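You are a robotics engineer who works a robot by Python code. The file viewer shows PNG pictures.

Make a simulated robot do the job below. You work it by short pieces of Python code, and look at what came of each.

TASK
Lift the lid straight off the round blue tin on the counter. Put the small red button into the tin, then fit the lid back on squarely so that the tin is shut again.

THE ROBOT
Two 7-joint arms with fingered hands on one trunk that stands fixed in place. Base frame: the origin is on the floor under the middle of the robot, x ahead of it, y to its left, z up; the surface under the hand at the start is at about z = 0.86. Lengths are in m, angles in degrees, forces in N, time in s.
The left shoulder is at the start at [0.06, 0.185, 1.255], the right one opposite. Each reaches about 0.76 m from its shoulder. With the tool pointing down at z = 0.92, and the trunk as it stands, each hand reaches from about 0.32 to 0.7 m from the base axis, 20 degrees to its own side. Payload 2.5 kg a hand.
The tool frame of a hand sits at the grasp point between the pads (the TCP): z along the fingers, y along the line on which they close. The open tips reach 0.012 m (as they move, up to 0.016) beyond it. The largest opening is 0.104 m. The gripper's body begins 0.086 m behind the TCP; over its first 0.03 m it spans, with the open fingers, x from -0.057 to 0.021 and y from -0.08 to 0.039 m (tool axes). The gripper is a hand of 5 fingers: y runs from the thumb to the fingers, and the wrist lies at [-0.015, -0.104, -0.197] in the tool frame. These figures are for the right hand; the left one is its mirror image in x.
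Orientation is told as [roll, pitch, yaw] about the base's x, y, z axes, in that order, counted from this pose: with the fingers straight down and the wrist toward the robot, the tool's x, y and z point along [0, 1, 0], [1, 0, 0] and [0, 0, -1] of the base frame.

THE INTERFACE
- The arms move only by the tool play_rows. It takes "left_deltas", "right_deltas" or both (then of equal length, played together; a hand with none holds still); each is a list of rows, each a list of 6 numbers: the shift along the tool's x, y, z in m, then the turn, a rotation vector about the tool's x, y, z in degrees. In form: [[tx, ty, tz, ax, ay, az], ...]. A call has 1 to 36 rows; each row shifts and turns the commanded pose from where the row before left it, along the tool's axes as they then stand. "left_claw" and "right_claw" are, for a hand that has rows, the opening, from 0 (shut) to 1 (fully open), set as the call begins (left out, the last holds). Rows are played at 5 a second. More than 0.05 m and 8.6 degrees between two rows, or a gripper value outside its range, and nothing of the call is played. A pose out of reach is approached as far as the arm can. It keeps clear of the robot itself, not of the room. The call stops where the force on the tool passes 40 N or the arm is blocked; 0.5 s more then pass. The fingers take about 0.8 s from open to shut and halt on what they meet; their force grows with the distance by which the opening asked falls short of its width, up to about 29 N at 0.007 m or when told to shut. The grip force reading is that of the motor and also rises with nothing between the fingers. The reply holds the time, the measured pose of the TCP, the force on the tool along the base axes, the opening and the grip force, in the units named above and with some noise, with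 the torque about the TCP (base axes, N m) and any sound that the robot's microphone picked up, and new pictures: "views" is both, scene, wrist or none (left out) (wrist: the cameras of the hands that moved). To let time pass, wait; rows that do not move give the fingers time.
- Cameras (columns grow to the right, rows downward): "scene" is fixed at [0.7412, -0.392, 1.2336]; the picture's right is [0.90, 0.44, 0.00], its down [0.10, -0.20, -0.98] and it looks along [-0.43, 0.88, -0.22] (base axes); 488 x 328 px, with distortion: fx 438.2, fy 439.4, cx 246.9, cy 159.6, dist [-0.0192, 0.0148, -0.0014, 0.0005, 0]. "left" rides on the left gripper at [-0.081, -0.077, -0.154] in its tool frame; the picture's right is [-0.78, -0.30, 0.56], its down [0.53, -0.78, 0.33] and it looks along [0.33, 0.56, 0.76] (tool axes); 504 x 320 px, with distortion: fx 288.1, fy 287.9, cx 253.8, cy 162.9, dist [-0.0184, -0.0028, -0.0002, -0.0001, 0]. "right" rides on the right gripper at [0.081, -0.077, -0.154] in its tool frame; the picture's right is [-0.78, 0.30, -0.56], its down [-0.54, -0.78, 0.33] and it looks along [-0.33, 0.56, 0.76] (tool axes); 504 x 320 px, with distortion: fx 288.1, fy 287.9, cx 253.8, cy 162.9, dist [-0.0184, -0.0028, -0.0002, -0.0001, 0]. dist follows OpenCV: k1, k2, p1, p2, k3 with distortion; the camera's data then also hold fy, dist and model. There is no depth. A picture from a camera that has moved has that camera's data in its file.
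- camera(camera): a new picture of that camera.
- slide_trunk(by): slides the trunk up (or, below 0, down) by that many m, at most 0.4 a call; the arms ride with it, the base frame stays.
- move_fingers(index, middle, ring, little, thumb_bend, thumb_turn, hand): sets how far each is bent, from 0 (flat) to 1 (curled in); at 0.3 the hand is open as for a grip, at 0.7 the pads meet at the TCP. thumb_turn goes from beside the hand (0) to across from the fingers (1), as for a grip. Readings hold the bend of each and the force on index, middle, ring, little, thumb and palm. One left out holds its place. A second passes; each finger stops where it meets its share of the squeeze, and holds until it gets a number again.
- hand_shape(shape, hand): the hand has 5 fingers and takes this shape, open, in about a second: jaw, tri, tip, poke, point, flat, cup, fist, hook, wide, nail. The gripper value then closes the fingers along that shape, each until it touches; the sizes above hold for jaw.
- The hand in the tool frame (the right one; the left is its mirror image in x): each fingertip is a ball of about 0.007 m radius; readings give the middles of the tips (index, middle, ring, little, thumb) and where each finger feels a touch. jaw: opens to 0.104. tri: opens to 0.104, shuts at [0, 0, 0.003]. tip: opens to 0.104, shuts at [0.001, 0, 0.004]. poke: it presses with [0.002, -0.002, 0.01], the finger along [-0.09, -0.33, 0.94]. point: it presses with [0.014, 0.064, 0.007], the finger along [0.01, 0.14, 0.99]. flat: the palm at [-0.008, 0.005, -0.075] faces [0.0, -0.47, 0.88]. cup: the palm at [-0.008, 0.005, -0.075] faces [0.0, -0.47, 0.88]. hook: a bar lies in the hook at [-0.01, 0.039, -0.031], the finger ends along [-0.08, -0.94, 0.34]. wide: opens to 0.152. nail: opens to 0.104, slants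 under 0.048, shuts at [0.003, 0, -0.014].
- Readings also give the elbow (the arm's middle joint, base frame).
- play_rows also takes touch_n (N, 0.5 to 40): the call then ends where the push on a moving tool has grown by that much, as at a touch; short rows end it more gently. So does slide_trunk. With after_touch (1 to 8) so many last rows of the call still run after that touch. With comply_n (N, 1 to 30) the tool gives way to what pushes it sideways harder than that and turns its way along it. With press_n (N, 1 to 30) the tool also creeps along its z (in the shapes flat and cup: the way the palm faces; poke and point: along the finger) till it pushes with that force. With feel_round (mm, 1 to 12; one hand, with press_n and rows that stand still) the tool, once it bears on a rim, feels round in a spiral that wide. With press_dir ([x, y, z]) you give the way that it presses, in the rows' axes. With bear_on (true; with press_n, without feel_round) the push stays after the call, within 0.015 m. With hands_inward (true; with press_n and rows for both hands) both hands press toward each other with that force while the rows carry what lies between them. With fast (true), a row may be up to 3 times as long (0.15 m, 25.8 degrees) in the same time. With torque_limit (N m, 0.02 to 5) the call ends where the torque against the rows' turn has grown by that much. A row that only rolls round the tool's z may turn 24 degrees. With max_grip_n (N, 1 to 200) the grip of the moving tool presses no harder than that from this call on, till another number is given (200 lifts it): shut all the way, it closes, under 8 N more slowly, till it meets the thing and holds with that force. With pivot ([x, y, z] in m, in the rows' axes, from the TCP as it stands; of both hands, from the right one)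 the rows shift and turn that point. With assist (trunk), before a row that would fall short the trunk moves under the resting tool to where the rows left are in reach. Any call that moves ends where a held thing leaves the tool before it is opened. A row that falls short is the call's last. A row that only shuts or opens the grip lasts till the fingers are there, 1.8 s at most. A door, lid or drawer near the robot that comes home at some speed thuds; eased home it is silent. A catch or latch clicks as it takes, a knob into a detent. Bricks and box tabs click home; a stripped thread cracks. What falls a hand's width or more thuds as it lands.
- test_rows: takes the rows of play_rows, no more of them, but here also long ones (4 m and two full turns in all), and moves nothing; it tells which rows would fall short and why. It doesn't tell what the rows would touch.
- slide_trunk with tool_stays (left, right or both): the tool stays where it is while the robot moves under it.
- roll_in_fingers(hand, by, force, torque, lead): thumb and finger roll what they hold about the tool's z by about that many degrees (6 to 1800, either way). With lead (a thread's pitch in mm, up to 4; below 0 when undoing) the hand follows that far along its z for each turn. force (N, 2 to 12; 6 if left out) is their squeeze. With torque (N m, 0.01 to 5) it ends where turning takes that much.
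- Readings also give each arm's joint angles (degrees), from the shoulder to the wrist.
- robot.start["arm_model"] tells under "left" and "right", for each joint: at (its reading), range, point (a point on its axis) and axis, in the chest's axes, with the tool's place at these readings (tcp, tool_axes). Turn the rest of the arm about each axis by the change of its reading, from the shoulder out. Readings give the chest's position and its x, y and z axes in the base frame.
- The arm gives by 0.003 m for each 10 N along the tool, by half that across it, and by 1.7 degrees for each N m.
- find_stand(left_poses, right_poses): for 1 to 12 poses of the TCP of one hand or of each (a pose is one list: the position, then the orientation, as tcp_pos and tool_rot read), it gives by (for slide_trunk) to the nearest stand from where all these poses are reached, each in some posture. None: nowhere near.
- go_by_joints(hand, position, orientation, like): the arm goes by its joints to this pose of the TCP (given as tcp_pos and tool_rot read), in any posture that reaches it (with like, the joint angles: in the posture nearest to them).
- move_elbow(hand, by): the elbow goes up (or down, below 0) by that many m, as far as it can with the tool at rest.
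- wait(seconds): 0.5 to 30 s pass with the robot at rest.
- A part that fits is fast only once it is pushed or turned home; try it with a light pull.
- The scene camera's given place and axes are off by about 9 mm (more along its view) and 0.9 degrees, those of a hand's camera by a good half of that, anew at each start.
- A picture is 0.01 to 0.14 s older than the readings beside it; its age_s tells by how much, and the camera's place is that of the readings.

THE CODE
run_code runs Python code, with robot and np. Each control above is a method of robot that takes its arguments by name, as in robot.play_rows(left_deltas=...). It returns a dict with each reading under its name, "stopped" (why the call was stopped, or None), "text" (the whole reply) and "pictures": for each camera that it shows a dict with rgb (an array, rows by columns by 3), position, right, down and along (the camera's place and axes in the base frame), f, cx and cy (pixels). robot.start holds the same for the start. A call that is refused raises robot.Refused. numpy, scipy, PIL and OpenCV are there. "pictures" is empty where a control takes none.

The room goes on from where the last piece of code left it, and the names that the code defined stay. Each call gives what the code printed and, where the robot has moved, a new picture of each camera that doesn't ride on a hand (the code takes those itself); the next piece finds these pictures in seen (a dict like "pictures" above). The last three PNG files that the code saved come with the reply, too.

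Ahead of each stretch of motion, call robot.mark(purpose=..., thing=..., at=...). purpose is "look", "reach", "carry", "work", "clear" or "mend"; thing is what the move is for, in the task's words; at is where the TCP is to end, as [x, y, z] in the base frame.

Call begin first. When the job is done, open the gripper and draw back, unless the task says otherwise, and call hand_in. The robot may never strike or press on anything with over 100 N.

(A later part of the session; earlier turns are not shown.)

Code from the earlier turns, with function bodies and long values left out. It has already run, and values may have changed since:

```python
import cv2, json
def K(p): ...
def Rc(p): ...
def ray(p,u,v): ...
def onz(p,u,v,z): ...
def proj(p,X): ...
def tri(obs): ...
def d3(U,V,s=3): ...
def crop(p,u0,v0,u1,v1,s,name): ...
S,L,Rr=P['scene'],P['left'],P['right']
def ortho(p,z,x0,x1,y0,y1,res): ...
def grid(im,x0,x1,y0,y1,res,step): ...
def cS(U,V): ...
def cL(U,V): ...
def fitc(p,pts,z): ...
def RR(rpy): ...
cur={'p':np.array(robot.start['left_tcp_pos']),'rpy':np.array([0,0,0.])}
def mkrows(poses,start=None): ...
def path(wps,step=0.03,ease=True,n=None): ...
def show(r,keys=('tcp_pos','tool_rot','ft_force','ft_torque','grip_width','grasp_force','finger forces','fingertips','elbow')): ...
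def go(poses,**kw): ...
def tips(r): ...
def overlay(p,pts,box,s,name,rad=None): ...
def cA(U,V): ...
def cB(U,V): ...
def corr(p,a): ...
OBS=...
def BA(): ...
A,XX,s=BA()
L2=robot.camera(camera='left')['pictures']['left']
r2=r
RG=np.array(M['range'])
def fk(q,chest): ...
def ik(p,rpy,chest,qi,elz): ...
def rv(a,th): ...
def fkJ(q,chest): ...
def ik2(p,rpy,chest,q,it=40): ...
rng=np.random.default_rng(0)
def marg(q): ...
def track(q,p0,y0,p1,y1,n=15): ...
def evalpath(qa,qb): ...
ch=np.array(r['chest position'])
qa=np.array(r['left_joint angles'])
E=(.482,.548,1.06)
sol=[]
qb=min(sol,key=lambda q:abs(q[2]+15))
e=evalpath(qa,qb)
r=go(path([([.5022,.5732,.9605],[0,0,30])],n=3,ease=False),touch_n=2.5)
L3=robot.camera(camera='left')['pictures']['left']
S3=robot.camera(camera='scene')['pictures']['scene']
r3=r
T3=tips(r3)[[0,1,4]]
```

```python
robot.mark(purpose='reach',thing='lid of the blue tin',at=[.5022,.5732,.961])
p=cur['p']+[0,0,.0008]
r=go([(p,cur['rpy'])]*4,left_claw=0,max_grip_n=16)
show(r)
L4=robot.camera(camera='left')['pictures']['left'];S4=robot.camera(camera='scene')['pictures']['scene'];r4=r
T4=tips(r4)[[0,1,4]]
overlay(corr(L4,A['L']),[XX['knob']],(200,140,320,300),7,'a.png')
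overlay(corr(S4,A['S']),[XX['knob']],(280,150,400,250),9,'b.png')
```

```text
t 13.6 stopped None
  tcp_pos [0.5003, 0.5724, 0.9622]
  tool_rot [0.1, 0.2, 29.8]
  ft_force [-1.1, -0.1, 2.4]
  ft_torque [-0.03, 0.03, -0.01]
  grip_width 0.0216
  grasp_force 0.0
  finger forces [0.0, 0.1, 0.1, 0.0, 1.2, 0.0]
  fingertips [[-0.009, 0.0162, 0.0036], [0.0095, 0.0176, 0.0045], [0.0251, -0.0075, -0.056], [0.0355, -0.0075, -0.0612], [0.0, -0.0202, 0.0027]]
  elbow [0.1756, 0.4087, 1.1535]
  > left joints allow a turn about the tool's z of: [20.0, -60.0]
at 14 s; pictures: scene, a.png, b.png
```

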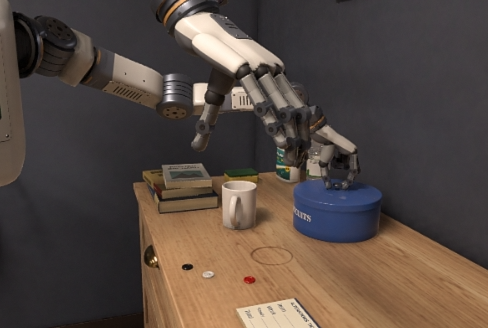

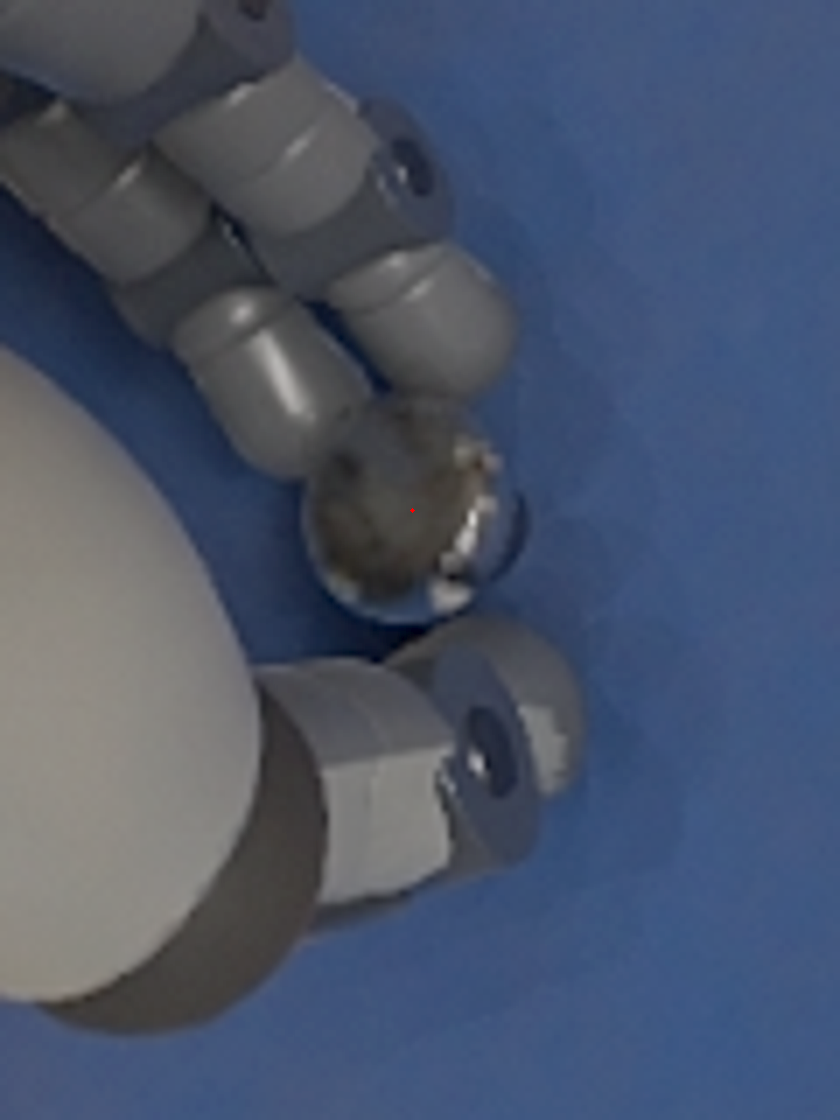

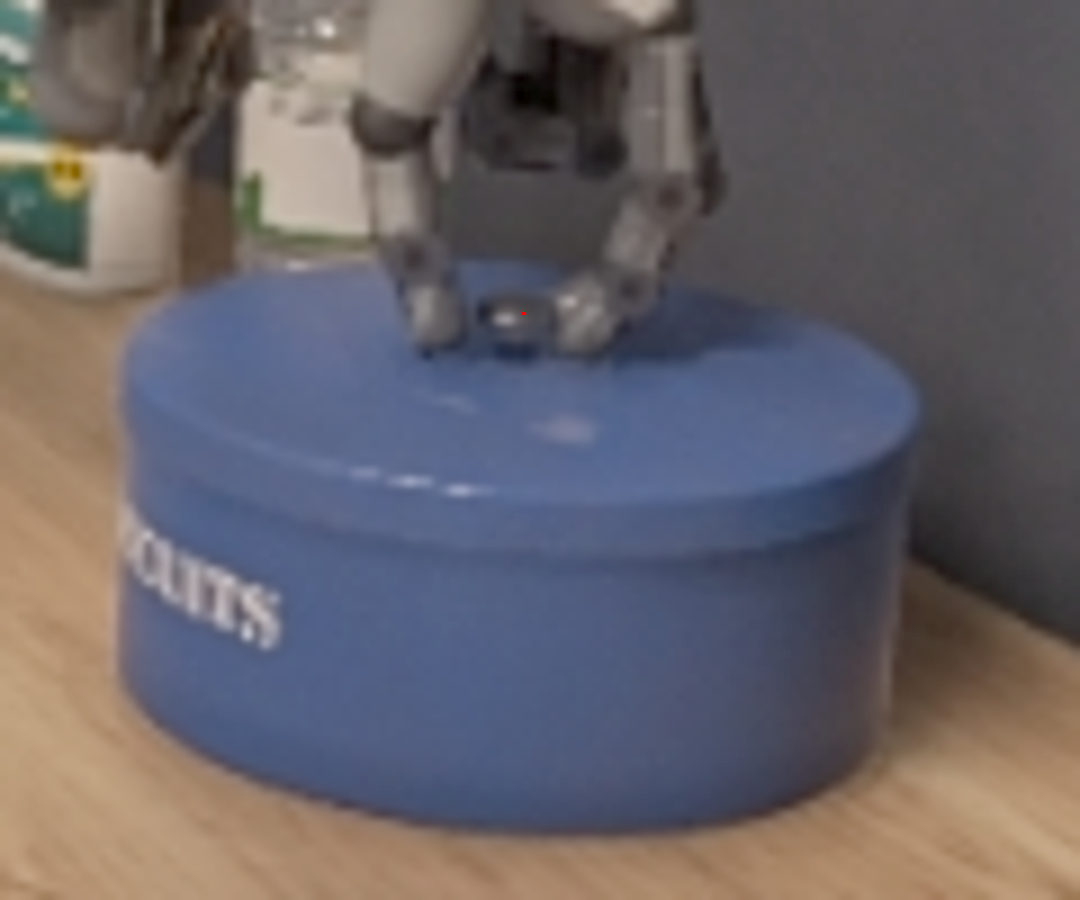

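```python
print(r4['text'])
r=robot.camera(camera='left');print(r['text'])
overlay(corr(r['pictures']['left'],A['L']),[XX['knob']],(200,140,320,300),7,'a.png')
```

```text
clock: 13.6
left_tcp_pos: [0.5003, 0.5724, 0.9622]
left_tool_rot: [0.1, 0.2, 29.8]
left_ft_force: [-1.1, -0.1, 2.4]
left_mean force: [-0.22, -0.28, 0.82]
left_ft_torque: [-0.03, 0.03, -0.01]
left_grip_width: 0.0216
left_grasp_force: 0.0
left_shape: tri
left_bend: [0.63, 0.63, 0.95, 0.96, 0.61, 1.0]
left_finger forces: [0.0, 0.1, 0.1, 0.0, 1.2, 0.0]
left_fingertips: [[-0.009, 0.0162, 0.0036], [0.0095, 0.0176, 0.0045], [0.0251, -0.0075, -0.056], [0.0355, -0.0075, -0.0612], [0.0, -0.0202, 0.0027]]
left_touch: [-, -, -, -, [-0.0045, -0.0235, 0.0114]]
left_joint angles: [42.0, 57.0, -18.1, 48.7, 50.0, -56.9, 5.3]
left_elbow: [0.1756, 0.4087, 1.1535]
right_tcp_pos: [0.5306, 0.03, 1.1477]
right_tool_rot: [0.0, 0.0, -0.1]
right_ft_force: [-1.0, 0.1, -0.6]
right_mean force: [0.0, 0.02, -0.15]
right_ft_torque: [0.01, 0.02, 0.01]
right_grip_width: 0.1037
right_grasp_force: 0.1
right_shape: jaw
right_bend: [0.3, 0.3, 0.3, 0.3, 0.3, 0.97]
right_finger forces: [0.0, 0.0, 0.1, 0.0, 0.1, 0.1]
right_fingertips: [[0.0051, 0.058, 0.003], [-0.0106, 0.0596, 0.0045], [-0.0279, 0.0587, -0.0005], [-0.0425, 0.0578, -0.0194], [0.0001, -0.0586, 0.0018]]
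right_joint angles: [99.7, 11.9, -84.4, 81.9, -116.3, 85.9, -110.4]
right_elbow: [0.3249, -0.221, 1.2981]
left joints allow a turn about the tool's z of: [20.0, -60.0]
trunk travel left (down, up): [-0.65, 0.29]
chest position: [-0.0003, 0.0001, 1.2549]
chest axes: [[1.0, 0.0, 0.0002], [0.0, 1.0, 0.0002], [-0.0002, -0.0002, 1.0]]
taken
at 14 s; pictures: a.png
```

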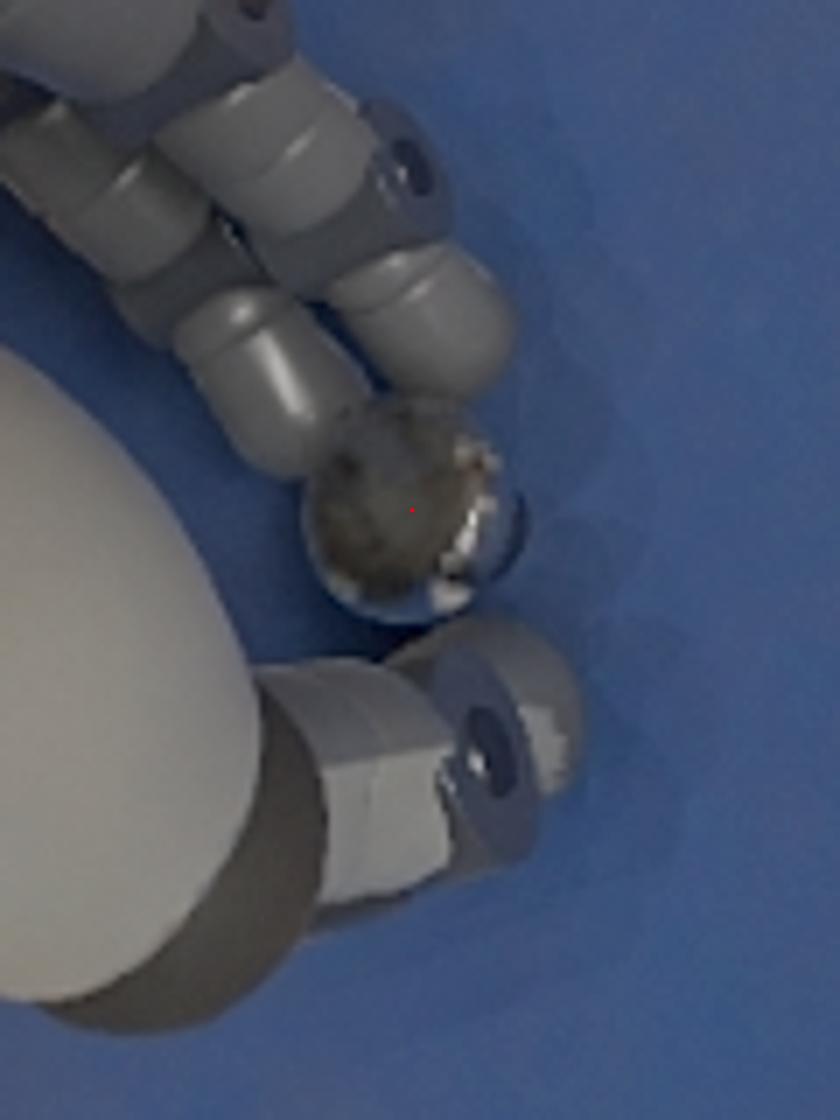

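```python
p=cur['p']+[0,0,.0007]
r=go([(p,cur['rpy'])]*4,left_claw=0,max_grip_n=16)
show(r,('tcp_pos','tool_rot','ft_force','mean force','grip_width','grasp_force','finger forces','fingertips','touch'))
L4=robot.camera(camera='left')['pictures']['left'];r4=r
overlay(corr(L4,A['L']),[XX['knob']],(200,140,320,300),7,'a.png')
```

```text
t 15.1 stopped None
  tcp_pos [0.5003, 0.5728, 0.9617]
  tool_rot [0.1, -0.1, 30.0]
  ft_force [-0.8, 1.1, 0.9]
  mean force [-1.05, -0.48, -0.05]
  grip_width 0.0118
  grasp_force 16.2
  finger forces [14.2, 5.7, 0.1, 0.0, 16.8, 0.1]
  fingertips [[-0.0085, 0.0109, 0.0031], [0.0092, 0.0112, 0.0026], [0.0244, -0.0059, -0.063], [0.0352, -0.0069, -0.0695], [-0.0014, -0.0153, 0.0032]]
  touch [[-0.0066, 0.0107, 0.0059], [0.0063, 0.0081, 0.0013], None, None, [-0.0007, -0.0106, 0.0022]]
  > left joints allow a turn about the tool's z of: [20.0, -60.0]
at 15 s; pictures: scene, a.png
```

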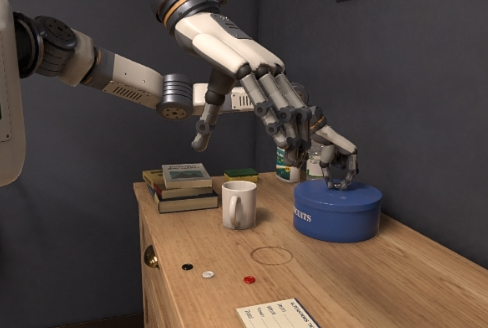

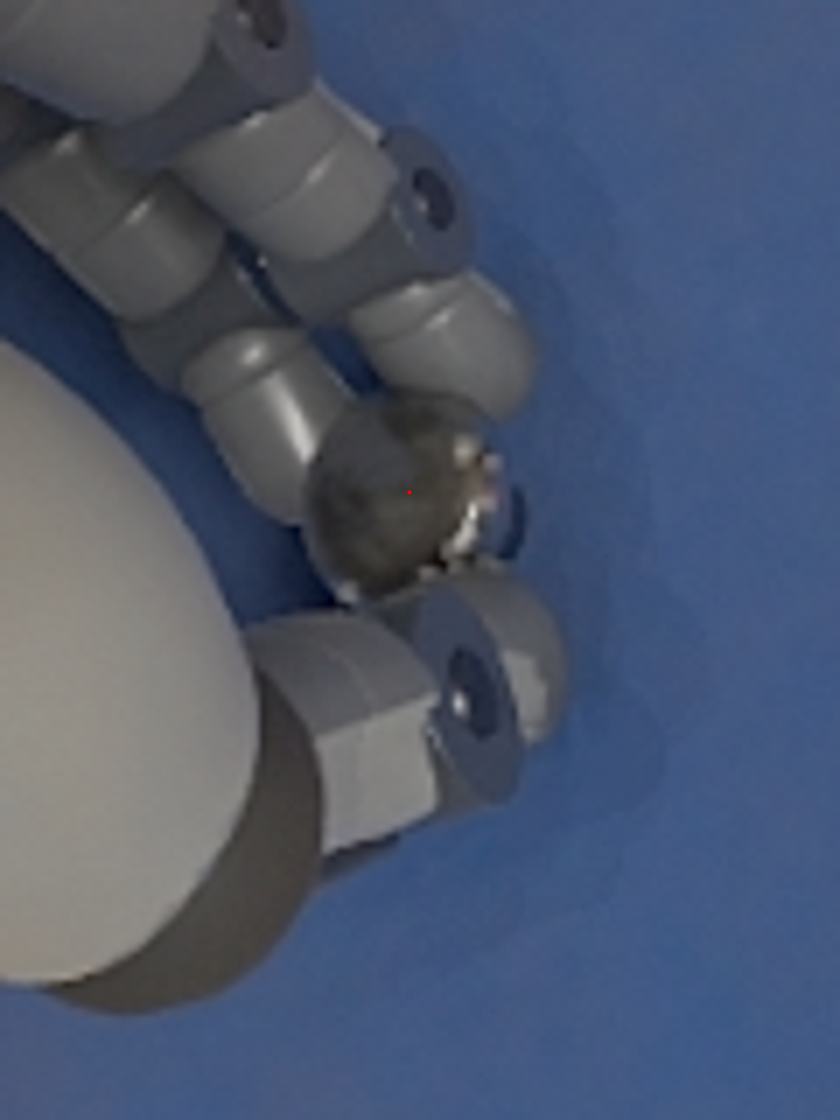

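```python
G0=np.array(r4['left_tcp_pos']);cur['p']=G0.copy()
robot.mark(purpose='work',thing='lid of the blue tin',at=list(G0+[0,0,.035]))
r=go([(G0+[0,0,z],cur['rpy']) for z in (.002,.005,.009,.014,.02,.027,.035)])
show(r,('tcp_pos','tool_rot','ft_force','ft_torque','grip_width','grasp_force','finger forces','fingertips','touch'))
L5=robot.camera(camera='left')['pictures']['left'];S5=robot.camera(camera='scene')['pictures']['scene'];r5=r
overlay(L5,[],(0,0,504,320),3,'a.png');overlay(S5,[],(280,150,400,250),9,'b.png')
```

```text
t 16.9 stopped None
  tcp_pos [0.5021, 0.5729, 0.9975]
  tool_rot [0.2, 0.0, 29.8]
  ft_force [-0.3, 0.7, -0.9]
  ft_torque [-0.01, 0.01, 0.0]
  grip_width 0.0117
  grasp_force 15.9
  finger forces [12.8, 6.4, 0.1, 0.0, 18.0, 0.1]
  fingertips [[-0.0085, 0.0109, 0.0031], [0.0092, 0.0112, 0.0026], [0.0247, -0.0044, -0.0665], [0.0376, -0.0057, -0.071], [0.0009, -0.0131, 0.0026]]
  touch [[-0.0065, 0.0101, 0.0045], [0.0071, 0.0099, 0.0009], None, None, [0.0006, -0.0129, 0.0034]]
  > left joints allow a turn about the tool's z of: [30.0, -70.0]
  > heard: pop
at 17 s; pictures: scene, a.png, b.png
```

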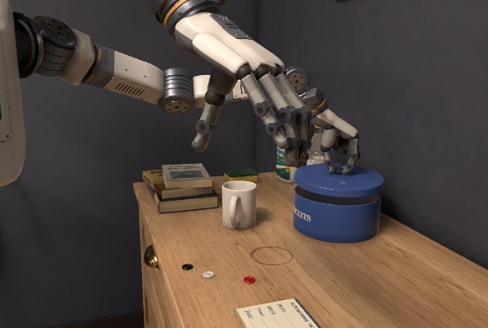

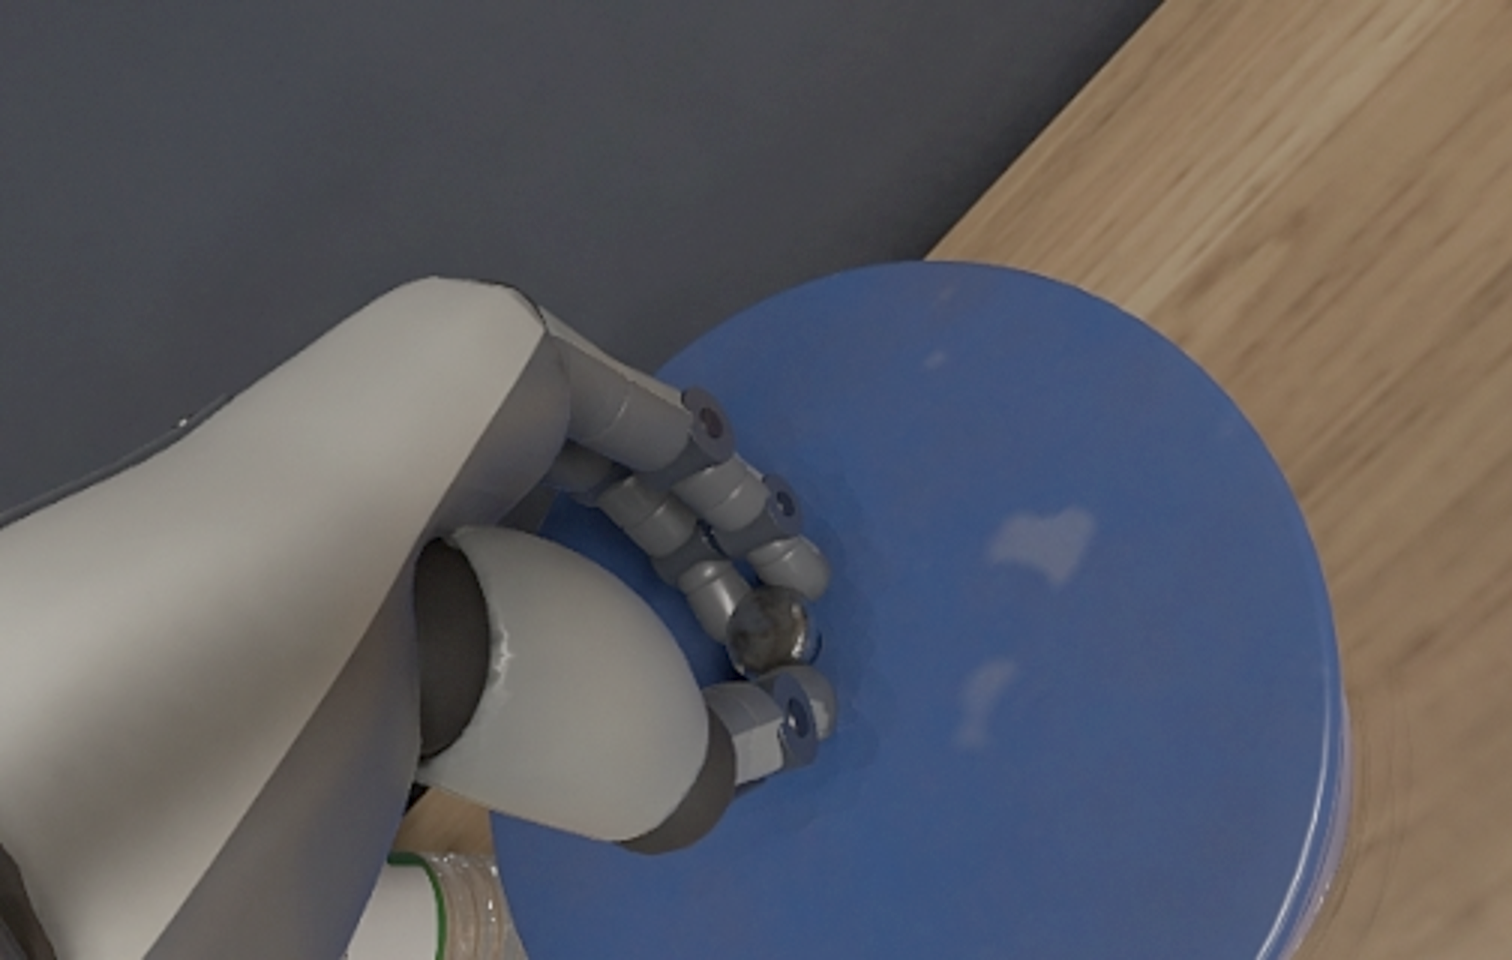

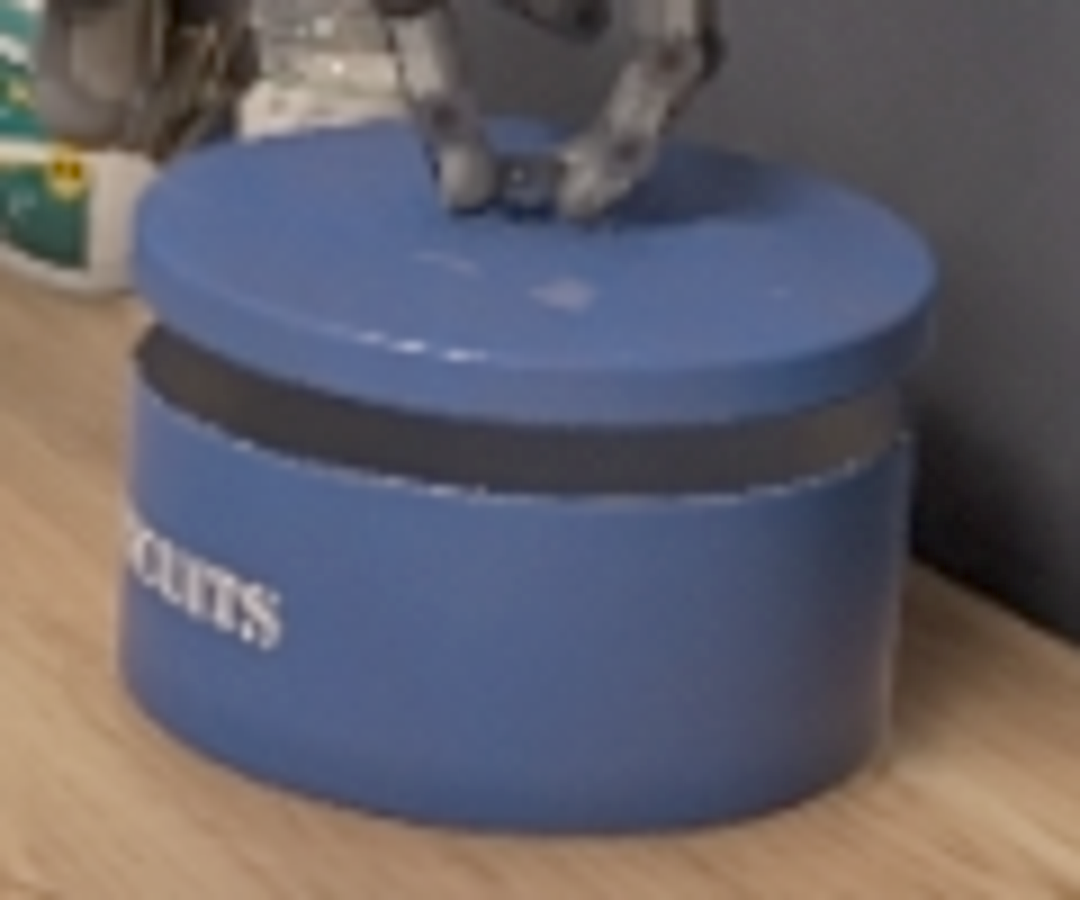

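```python
cur['p']=np.array(r5['left_tcp_pos'])
PL=np.array([.585,.34,.887])
robot.mark(purpose='carry',thing='lid of the blue tin',at=list(PL))
ps=path([([.512,.548,1.012],[0,0,30]),([.565,.40,1.01],[0,0,30]),([.583,.346,.975],[0,0,30]),([.585,.34,.90],[0,0,30])],step=.03)
t=robot.test_rows(left_deltas=mkrows(ps))['text'];print(len(ps),t)
if t.startswith('every'):
    r=go(ps);show(r,('tcp_pos','tool_rot','ft_force','grip_width','joint angles'))
    if not r['stopped']:
        r=go(path([([.585,.34,.88],[0,0,30])],n=7,ease=False),touch_n=2)
        show(r,('tcp_pos','tool_rot','ft_force','grip_width','finger forces','joint angles'))
L6=robot.camera(camera='left')['pictures']['left'];S6=robot.camera(camera='scene')['pictures']['scene'];r6=r
overlay(L6,[],(0,0,504,320),3,'a.png');overlay(S6,[],(230,150,450,310),6,'b.png')
```

```text
15 every row is in reach
left fingertips at the last pose, as now bent (base frame): [[0.599, 0.338, 0.896], [0.59, 0.354, 0.897], [0.569, 0.36, 0.966], [0.561, 0.369, 0.971], [0.573, 0.333, 0.897]]
t 20.4 stopped None
  tcp_pos [0.5874, 0.3392, 0.9003]
  tool_rot [0.2, 0.1, 29.8]
  ft_force [-0.5, -0.8, 0.4]
  grip_width 0.0114
  joint angles [42.6, 33.6, -31.7, 64.0, 20.2, -64.9, 43.4]
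  > left joints allow a turn about the tool's z of: [60.0, -50.0]
t 22.0 stopped stopped in row 6 (left hand): the force on the tool changed by as much as was asked; the commanded pose now lies on the row's line, as far along as the tool got
  tcp_pos [0.5846, 0.3394, 0.8908]
  tool_rot [0.0, -0.1, 30.0]
  ft_force [-0.4, 0.1, 1.0]
  grip_width 0.0109
  finger forces [19.1, 7.0, 0.0, 0.0, 19.3, 0.0]
  joint angles [41.9, 33.2, -31.7, 62.8, 19.7, -63.2, 43.6]
  > left joints allow a turn about the tool's z of: [60.0, -50.0]
  > stopped in row 6 (left hand): the force on the tool changed by as much as was asked; the commanded pose now lies on the row's line, as far along as the tool got
at 22 s; pictures: scene, a.png, b.png
```

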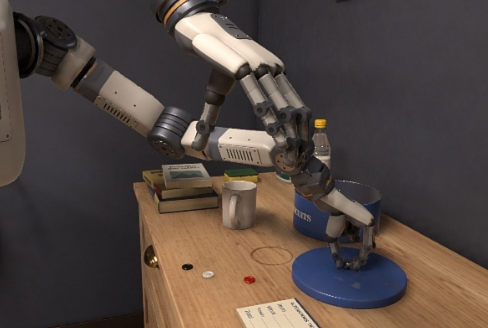

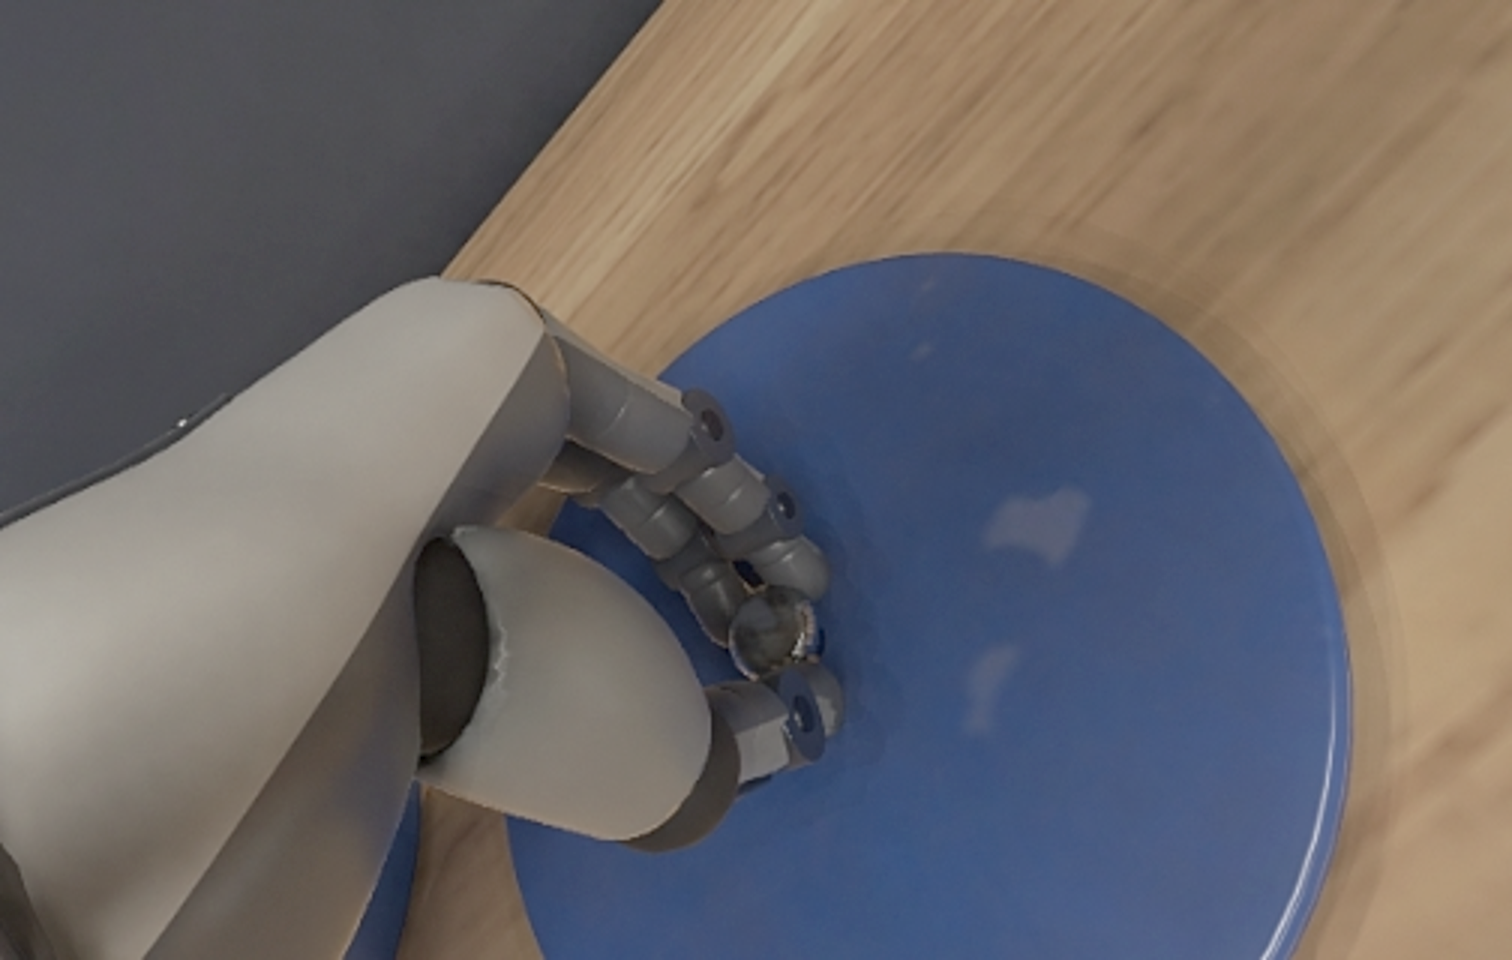

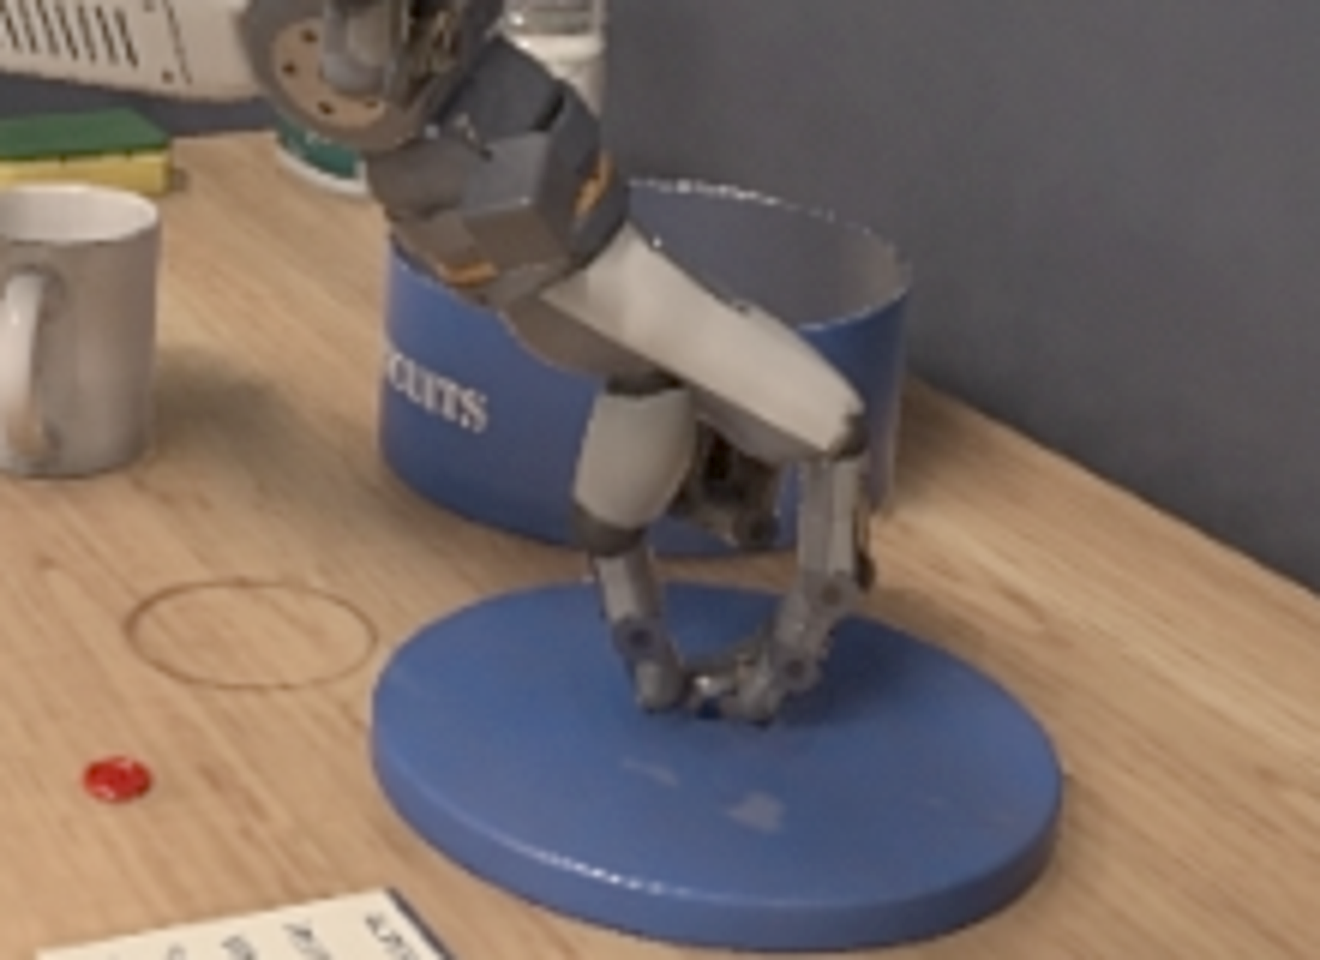

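```python
G1=np.array(r6['left_tcp_pos']);cur['p']=G1.copy()
robot.mark(purpose='clear',thing='lid of the blue tin',at=list(G1+[0,0,.03]))
r=go([(G1+[0,0,z],cur['rpy']) for z in (0,.001,.004,.014,.03)],left_claw=.45)
show(r,('tcp_pos','ft_force','grip_width'))
cur['p']=np.array(r['left_tcp_pos'])
robot.mark(purpose='reach',thing='red button',at=[.433,.2476,.862])
ps=path([([.55,.318,.945],[0,0,28]),([.46,.263,.935],[0,0,22]),([.433,.2476,.905],[0,0,20])],step=.033)
t=robot.test_rows(left_deltas=mkrows(ps))['text'];print(len(ps),t)
if t.startswith('every'):
    r=go(ps)
    r=robot.hand_shape(shape='nail',hand='left');show(r,('tcp_pos','tool_rot','ft_force','grip_width','fingertips','joint angles','elbow'))
L7=robot.camera(camera='left')['pictures']['left'];S7=robot.camera(camera='scene')['pictures']['scene'];r7=r
overlay(corr(L7,A['L']),[XX['red']],(0,0,504,320),3,'a.png');overlay(S7,[],(170,150,450,310),5,'b.png')
```

```text
t 24.5 stopped None
  tcp_pos [0.5849, 0.3402, 0.9206]
  ft_force [-0.4, 0.8, 0.1]
  grip_width 0.0481
  > left joints allow a turn about the tool's z of: [70.0, -60.0]
8 every row is in reach
left fingertips at the last pose, as now bent (base frame): [[0.466, 0.25, 0.9], [0.459, 0.267, 0.9], [0.418, 0.269, 0.959], [0.413, 0.279, 0.966], [0.404, 0.237, 0.901]]
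t 27.4 stopped None
  tcp_pos [0.4335, 0.2468, 0.9057]
  tool_rot [-0.1, 0.1, 20.0]
  ft_force [-0.3, -0.1, -0.5]
  grip_width 0.0974
  fingertips [[-0.0009, 0.0573, 0.0032], [0.0092, -0.0041, -0.0418], [0.0243, -0.0064, -0.0555], [0.0365, -0.0081, -0.0618], [-0.0005, -0.0585, 0.0019]]
  joint angles [13.6, 48.0, -29.6, 116.4, 17.2, -79.6, 59.8]
  elbow [0.1218, 0.3789, 1.0746]
at 28 s; pictures: scene, a.png, b.png
```

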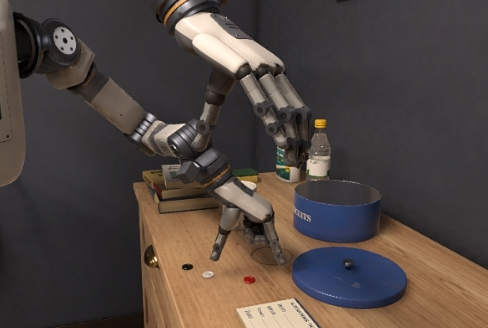

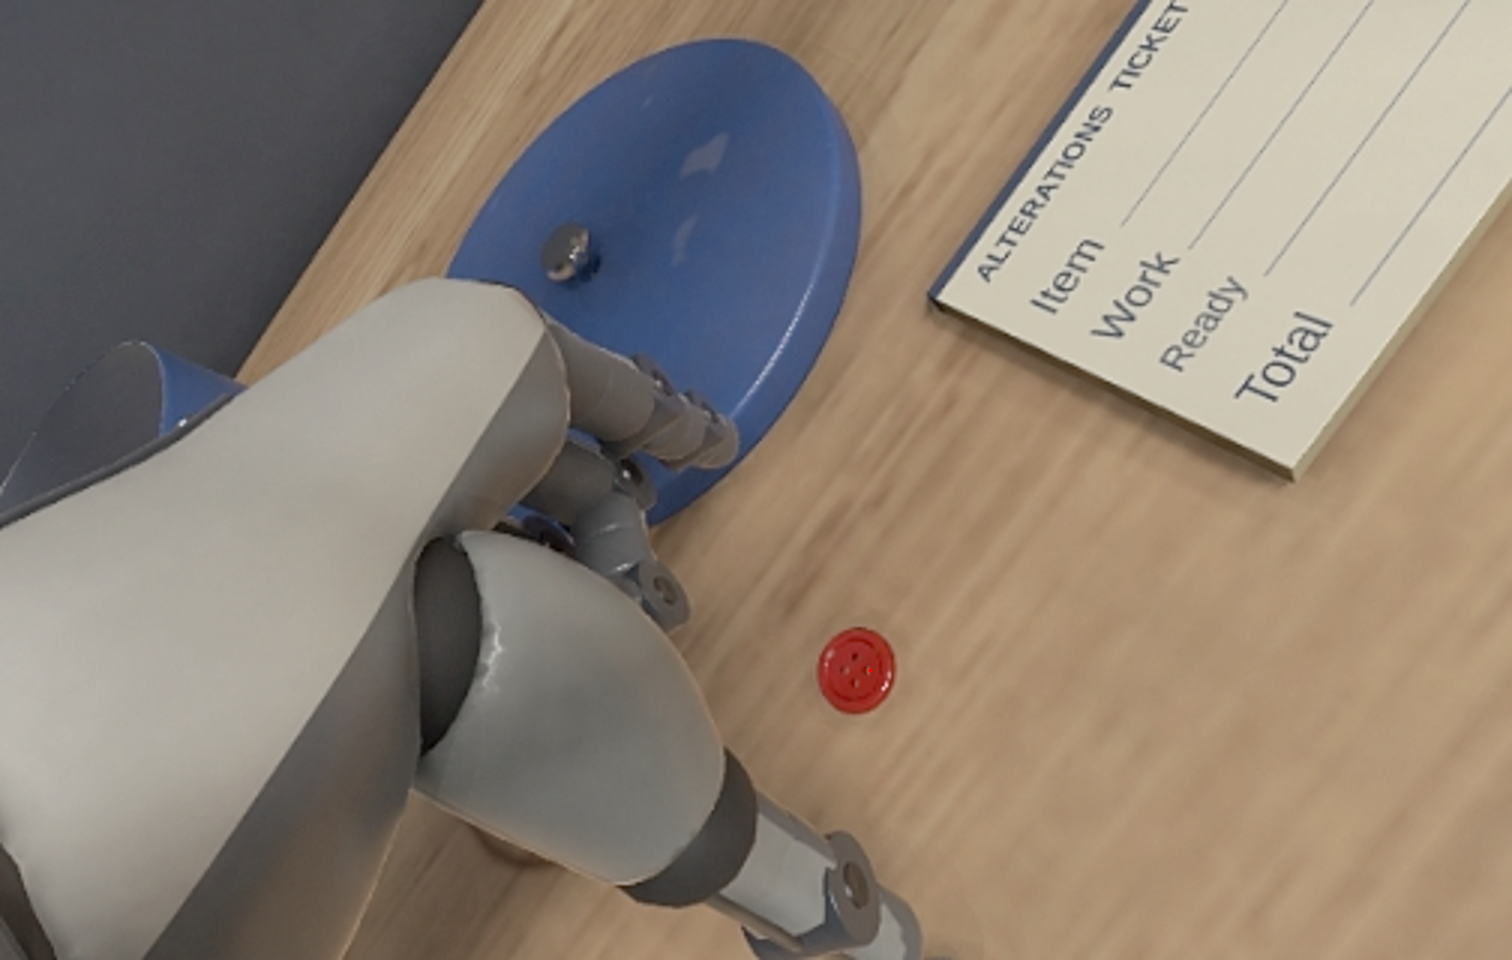

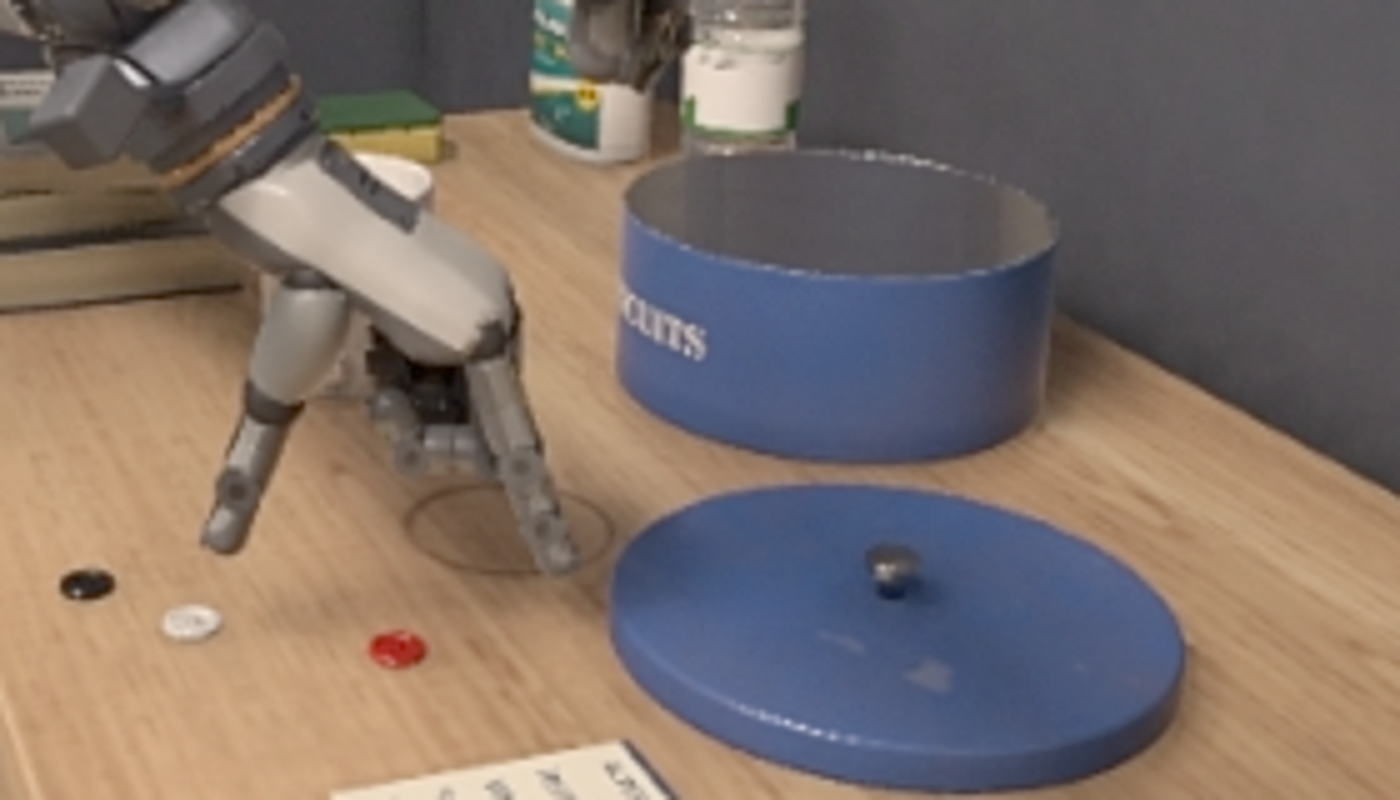

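```python
def cC(U,V): return (170+(U+.5)/5-.5,150+(V+.5)/5-.5)
def redblob(p,box):
    u0,v0,u1,v1=box;im=p['rgb'][v0:v1,u0:u1].astype(float)
    m=(im[...,0]>1.9*im[...,1])&(im[...,0]>60);m=cv2.morphologyEx(m.astype('u1'),cv2.MORPH_CLOSE,np.ones((5,5)))
    vs,us=np.nonzero(m);return (us.mean()+u0,vs.mean()+v0),np.c_[us+u0,vs+v0]
c7,px=redblob(L7,(260,195,315,250));print(c7,d3(857,670))
OBS['red']=[('S',S,d3(748,839)),('S',S7,cC(398,649)),('L',L,d3(1321,313)),('L',L7,c7)]
OBS['pad1'].append(('L',L7,d3(929,296)));OBS['pad2'].append(('L',L7,d3(1293,470)))
OBS['knob']+= [('L',L2,cA(472,517)),('L',L3,cA(403,505))]
OBS['knob2']=[('S',S7,cC(893,562)),('L',L7,d3(566,252))]
A,XX,s=BA()
Q=np.array([onz(corr(L7,A['L']),u,v,XX['red'][2]) for u,v in px]);print(Q.mean(0),Q.max(0)-Q.min(0))
crop(L7,260,195,315,250,14,'a.png');crop(S7,235,268,265,292,24,'b.png')
```

```text
(np.float64(285.0617696160267), np.float64(223.15025041736226)) (285.3333333333333, 223.0)
cost 32.19582024140628 42
[[ 0.0012 -0.0035  0.0042  0.0494 -0.1396  0.0492]
 [-0.0014  0.004   0.0068  0.1704 -0.061   0.1838]
 [-0.0045 -0.0019  0.0013 -0.16    0.2544 -0.0455]]
red [0.4331 0.2505 0.8611] [0.0008 0.0012 0.0018]
white [0.3591 0.2339 0.8621] [0.0012 0.0013 0.0022]
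ring [0.4287 0.3601 0.8605] [0.0013 0.0015 0.002 ]
mug [0.2965 0.4749 0.9581] [0.0011 0.0014 0.0023]
pad1 [0.5303 0.2195 0.8657] [0.0011 0.0012 0.0018]
pad2 [0.4587 0.1487 0.8659] [0.0009 0.001  0.002 ]
knob [0.5019 0.5736 0.9607] [0.0006 0.0012 0.0017]
m1 [0.5277 0.5225 0.9487] [0.0008 0.0011 0.0019]
m2 [0.4954 0.5304 0.9492] [0.0007 0.0011 0.0017]
knob2 [0.586  0.3408 0.8881] [0.0013 0.0018 0.0017]
[0.4332 0.2507 0.8611] [0.0212 0.022  0.    ]
at 28 s; pictures: a.png, b.png
```

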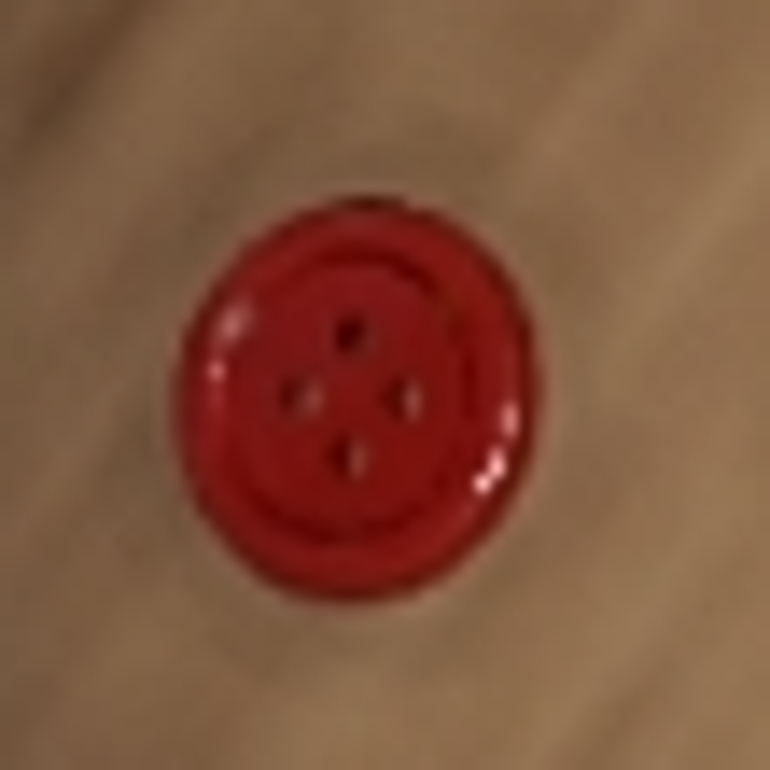

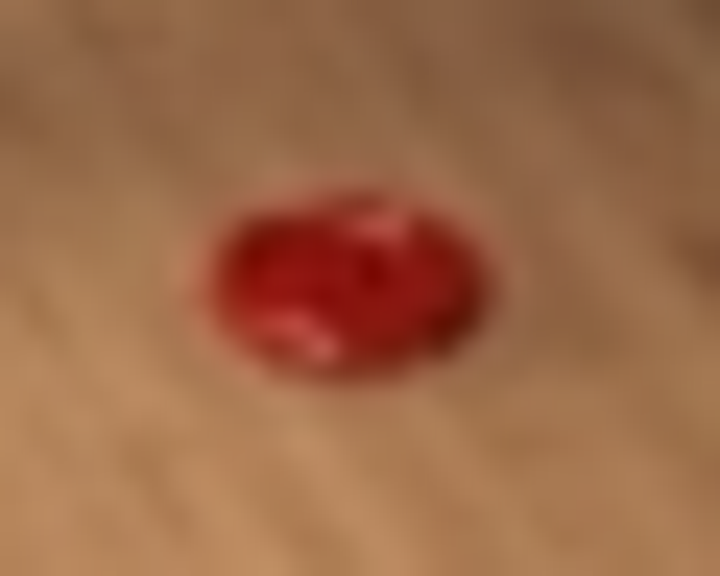

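```python
cur['p']=np.array(r7['left_tcp_pos'])
robot.mark(purpose='reach',thing='red button',at=[.433,.2505,.86])
r=go(path([([.4331,.2498,.874],[0,0,20])],n=5),left_claw=.31)
show(r,('tcp_pos','tool_rot','ft_force','grip_width','fingertips','finger forces'))
L8=robot.camera(camera='left')['pictures']['left'];S8=robot.camera(camera='scene')['pictures']['scene'];r8=r
T8=tips(r8)[[0,4]];print(T8,T8.mean(0))
overlay(corr(L8,A['L']),[*T8,XX['red'],np.r_[T8.mean(0)[:2],.861]],(200,150,320,290),7,'a.png',.007)
overlay(corr(S8,A['S']),[*T8,XX['red']],(220,240,285,295),16,'b.png',.007)
```

```text
t 29.1 stopped None
  tcp_pos [0.4322, 0.2508, 0.8719]
  tool_rot [0.0, 0.1, 20.0]
  ft_force [0.4, 0.3, -0.3]
  grip_width 0.0357
  fingertips [[-0.0026, 0.0219, -0.0142], [0.0087, -0.004, -0.0479], [0.025, -0.007, -0.0553], [0.0363, -0.0073, -0.0625], [-0.0014, -0.0278, -0.0124]]
  finger forces [0.0, 0.0, 0.0, 0.1, 0.0, 0.0]
  > left joints allow a turn about the tool's z of: [210.0, -100.0]
[[0.4537 0.2559 0.8861]
 [0.4066 0.24   0.8843]] [0.4301 0.2479 0.8852]
at 29 s; pictures: scene, a.png, b.png
```

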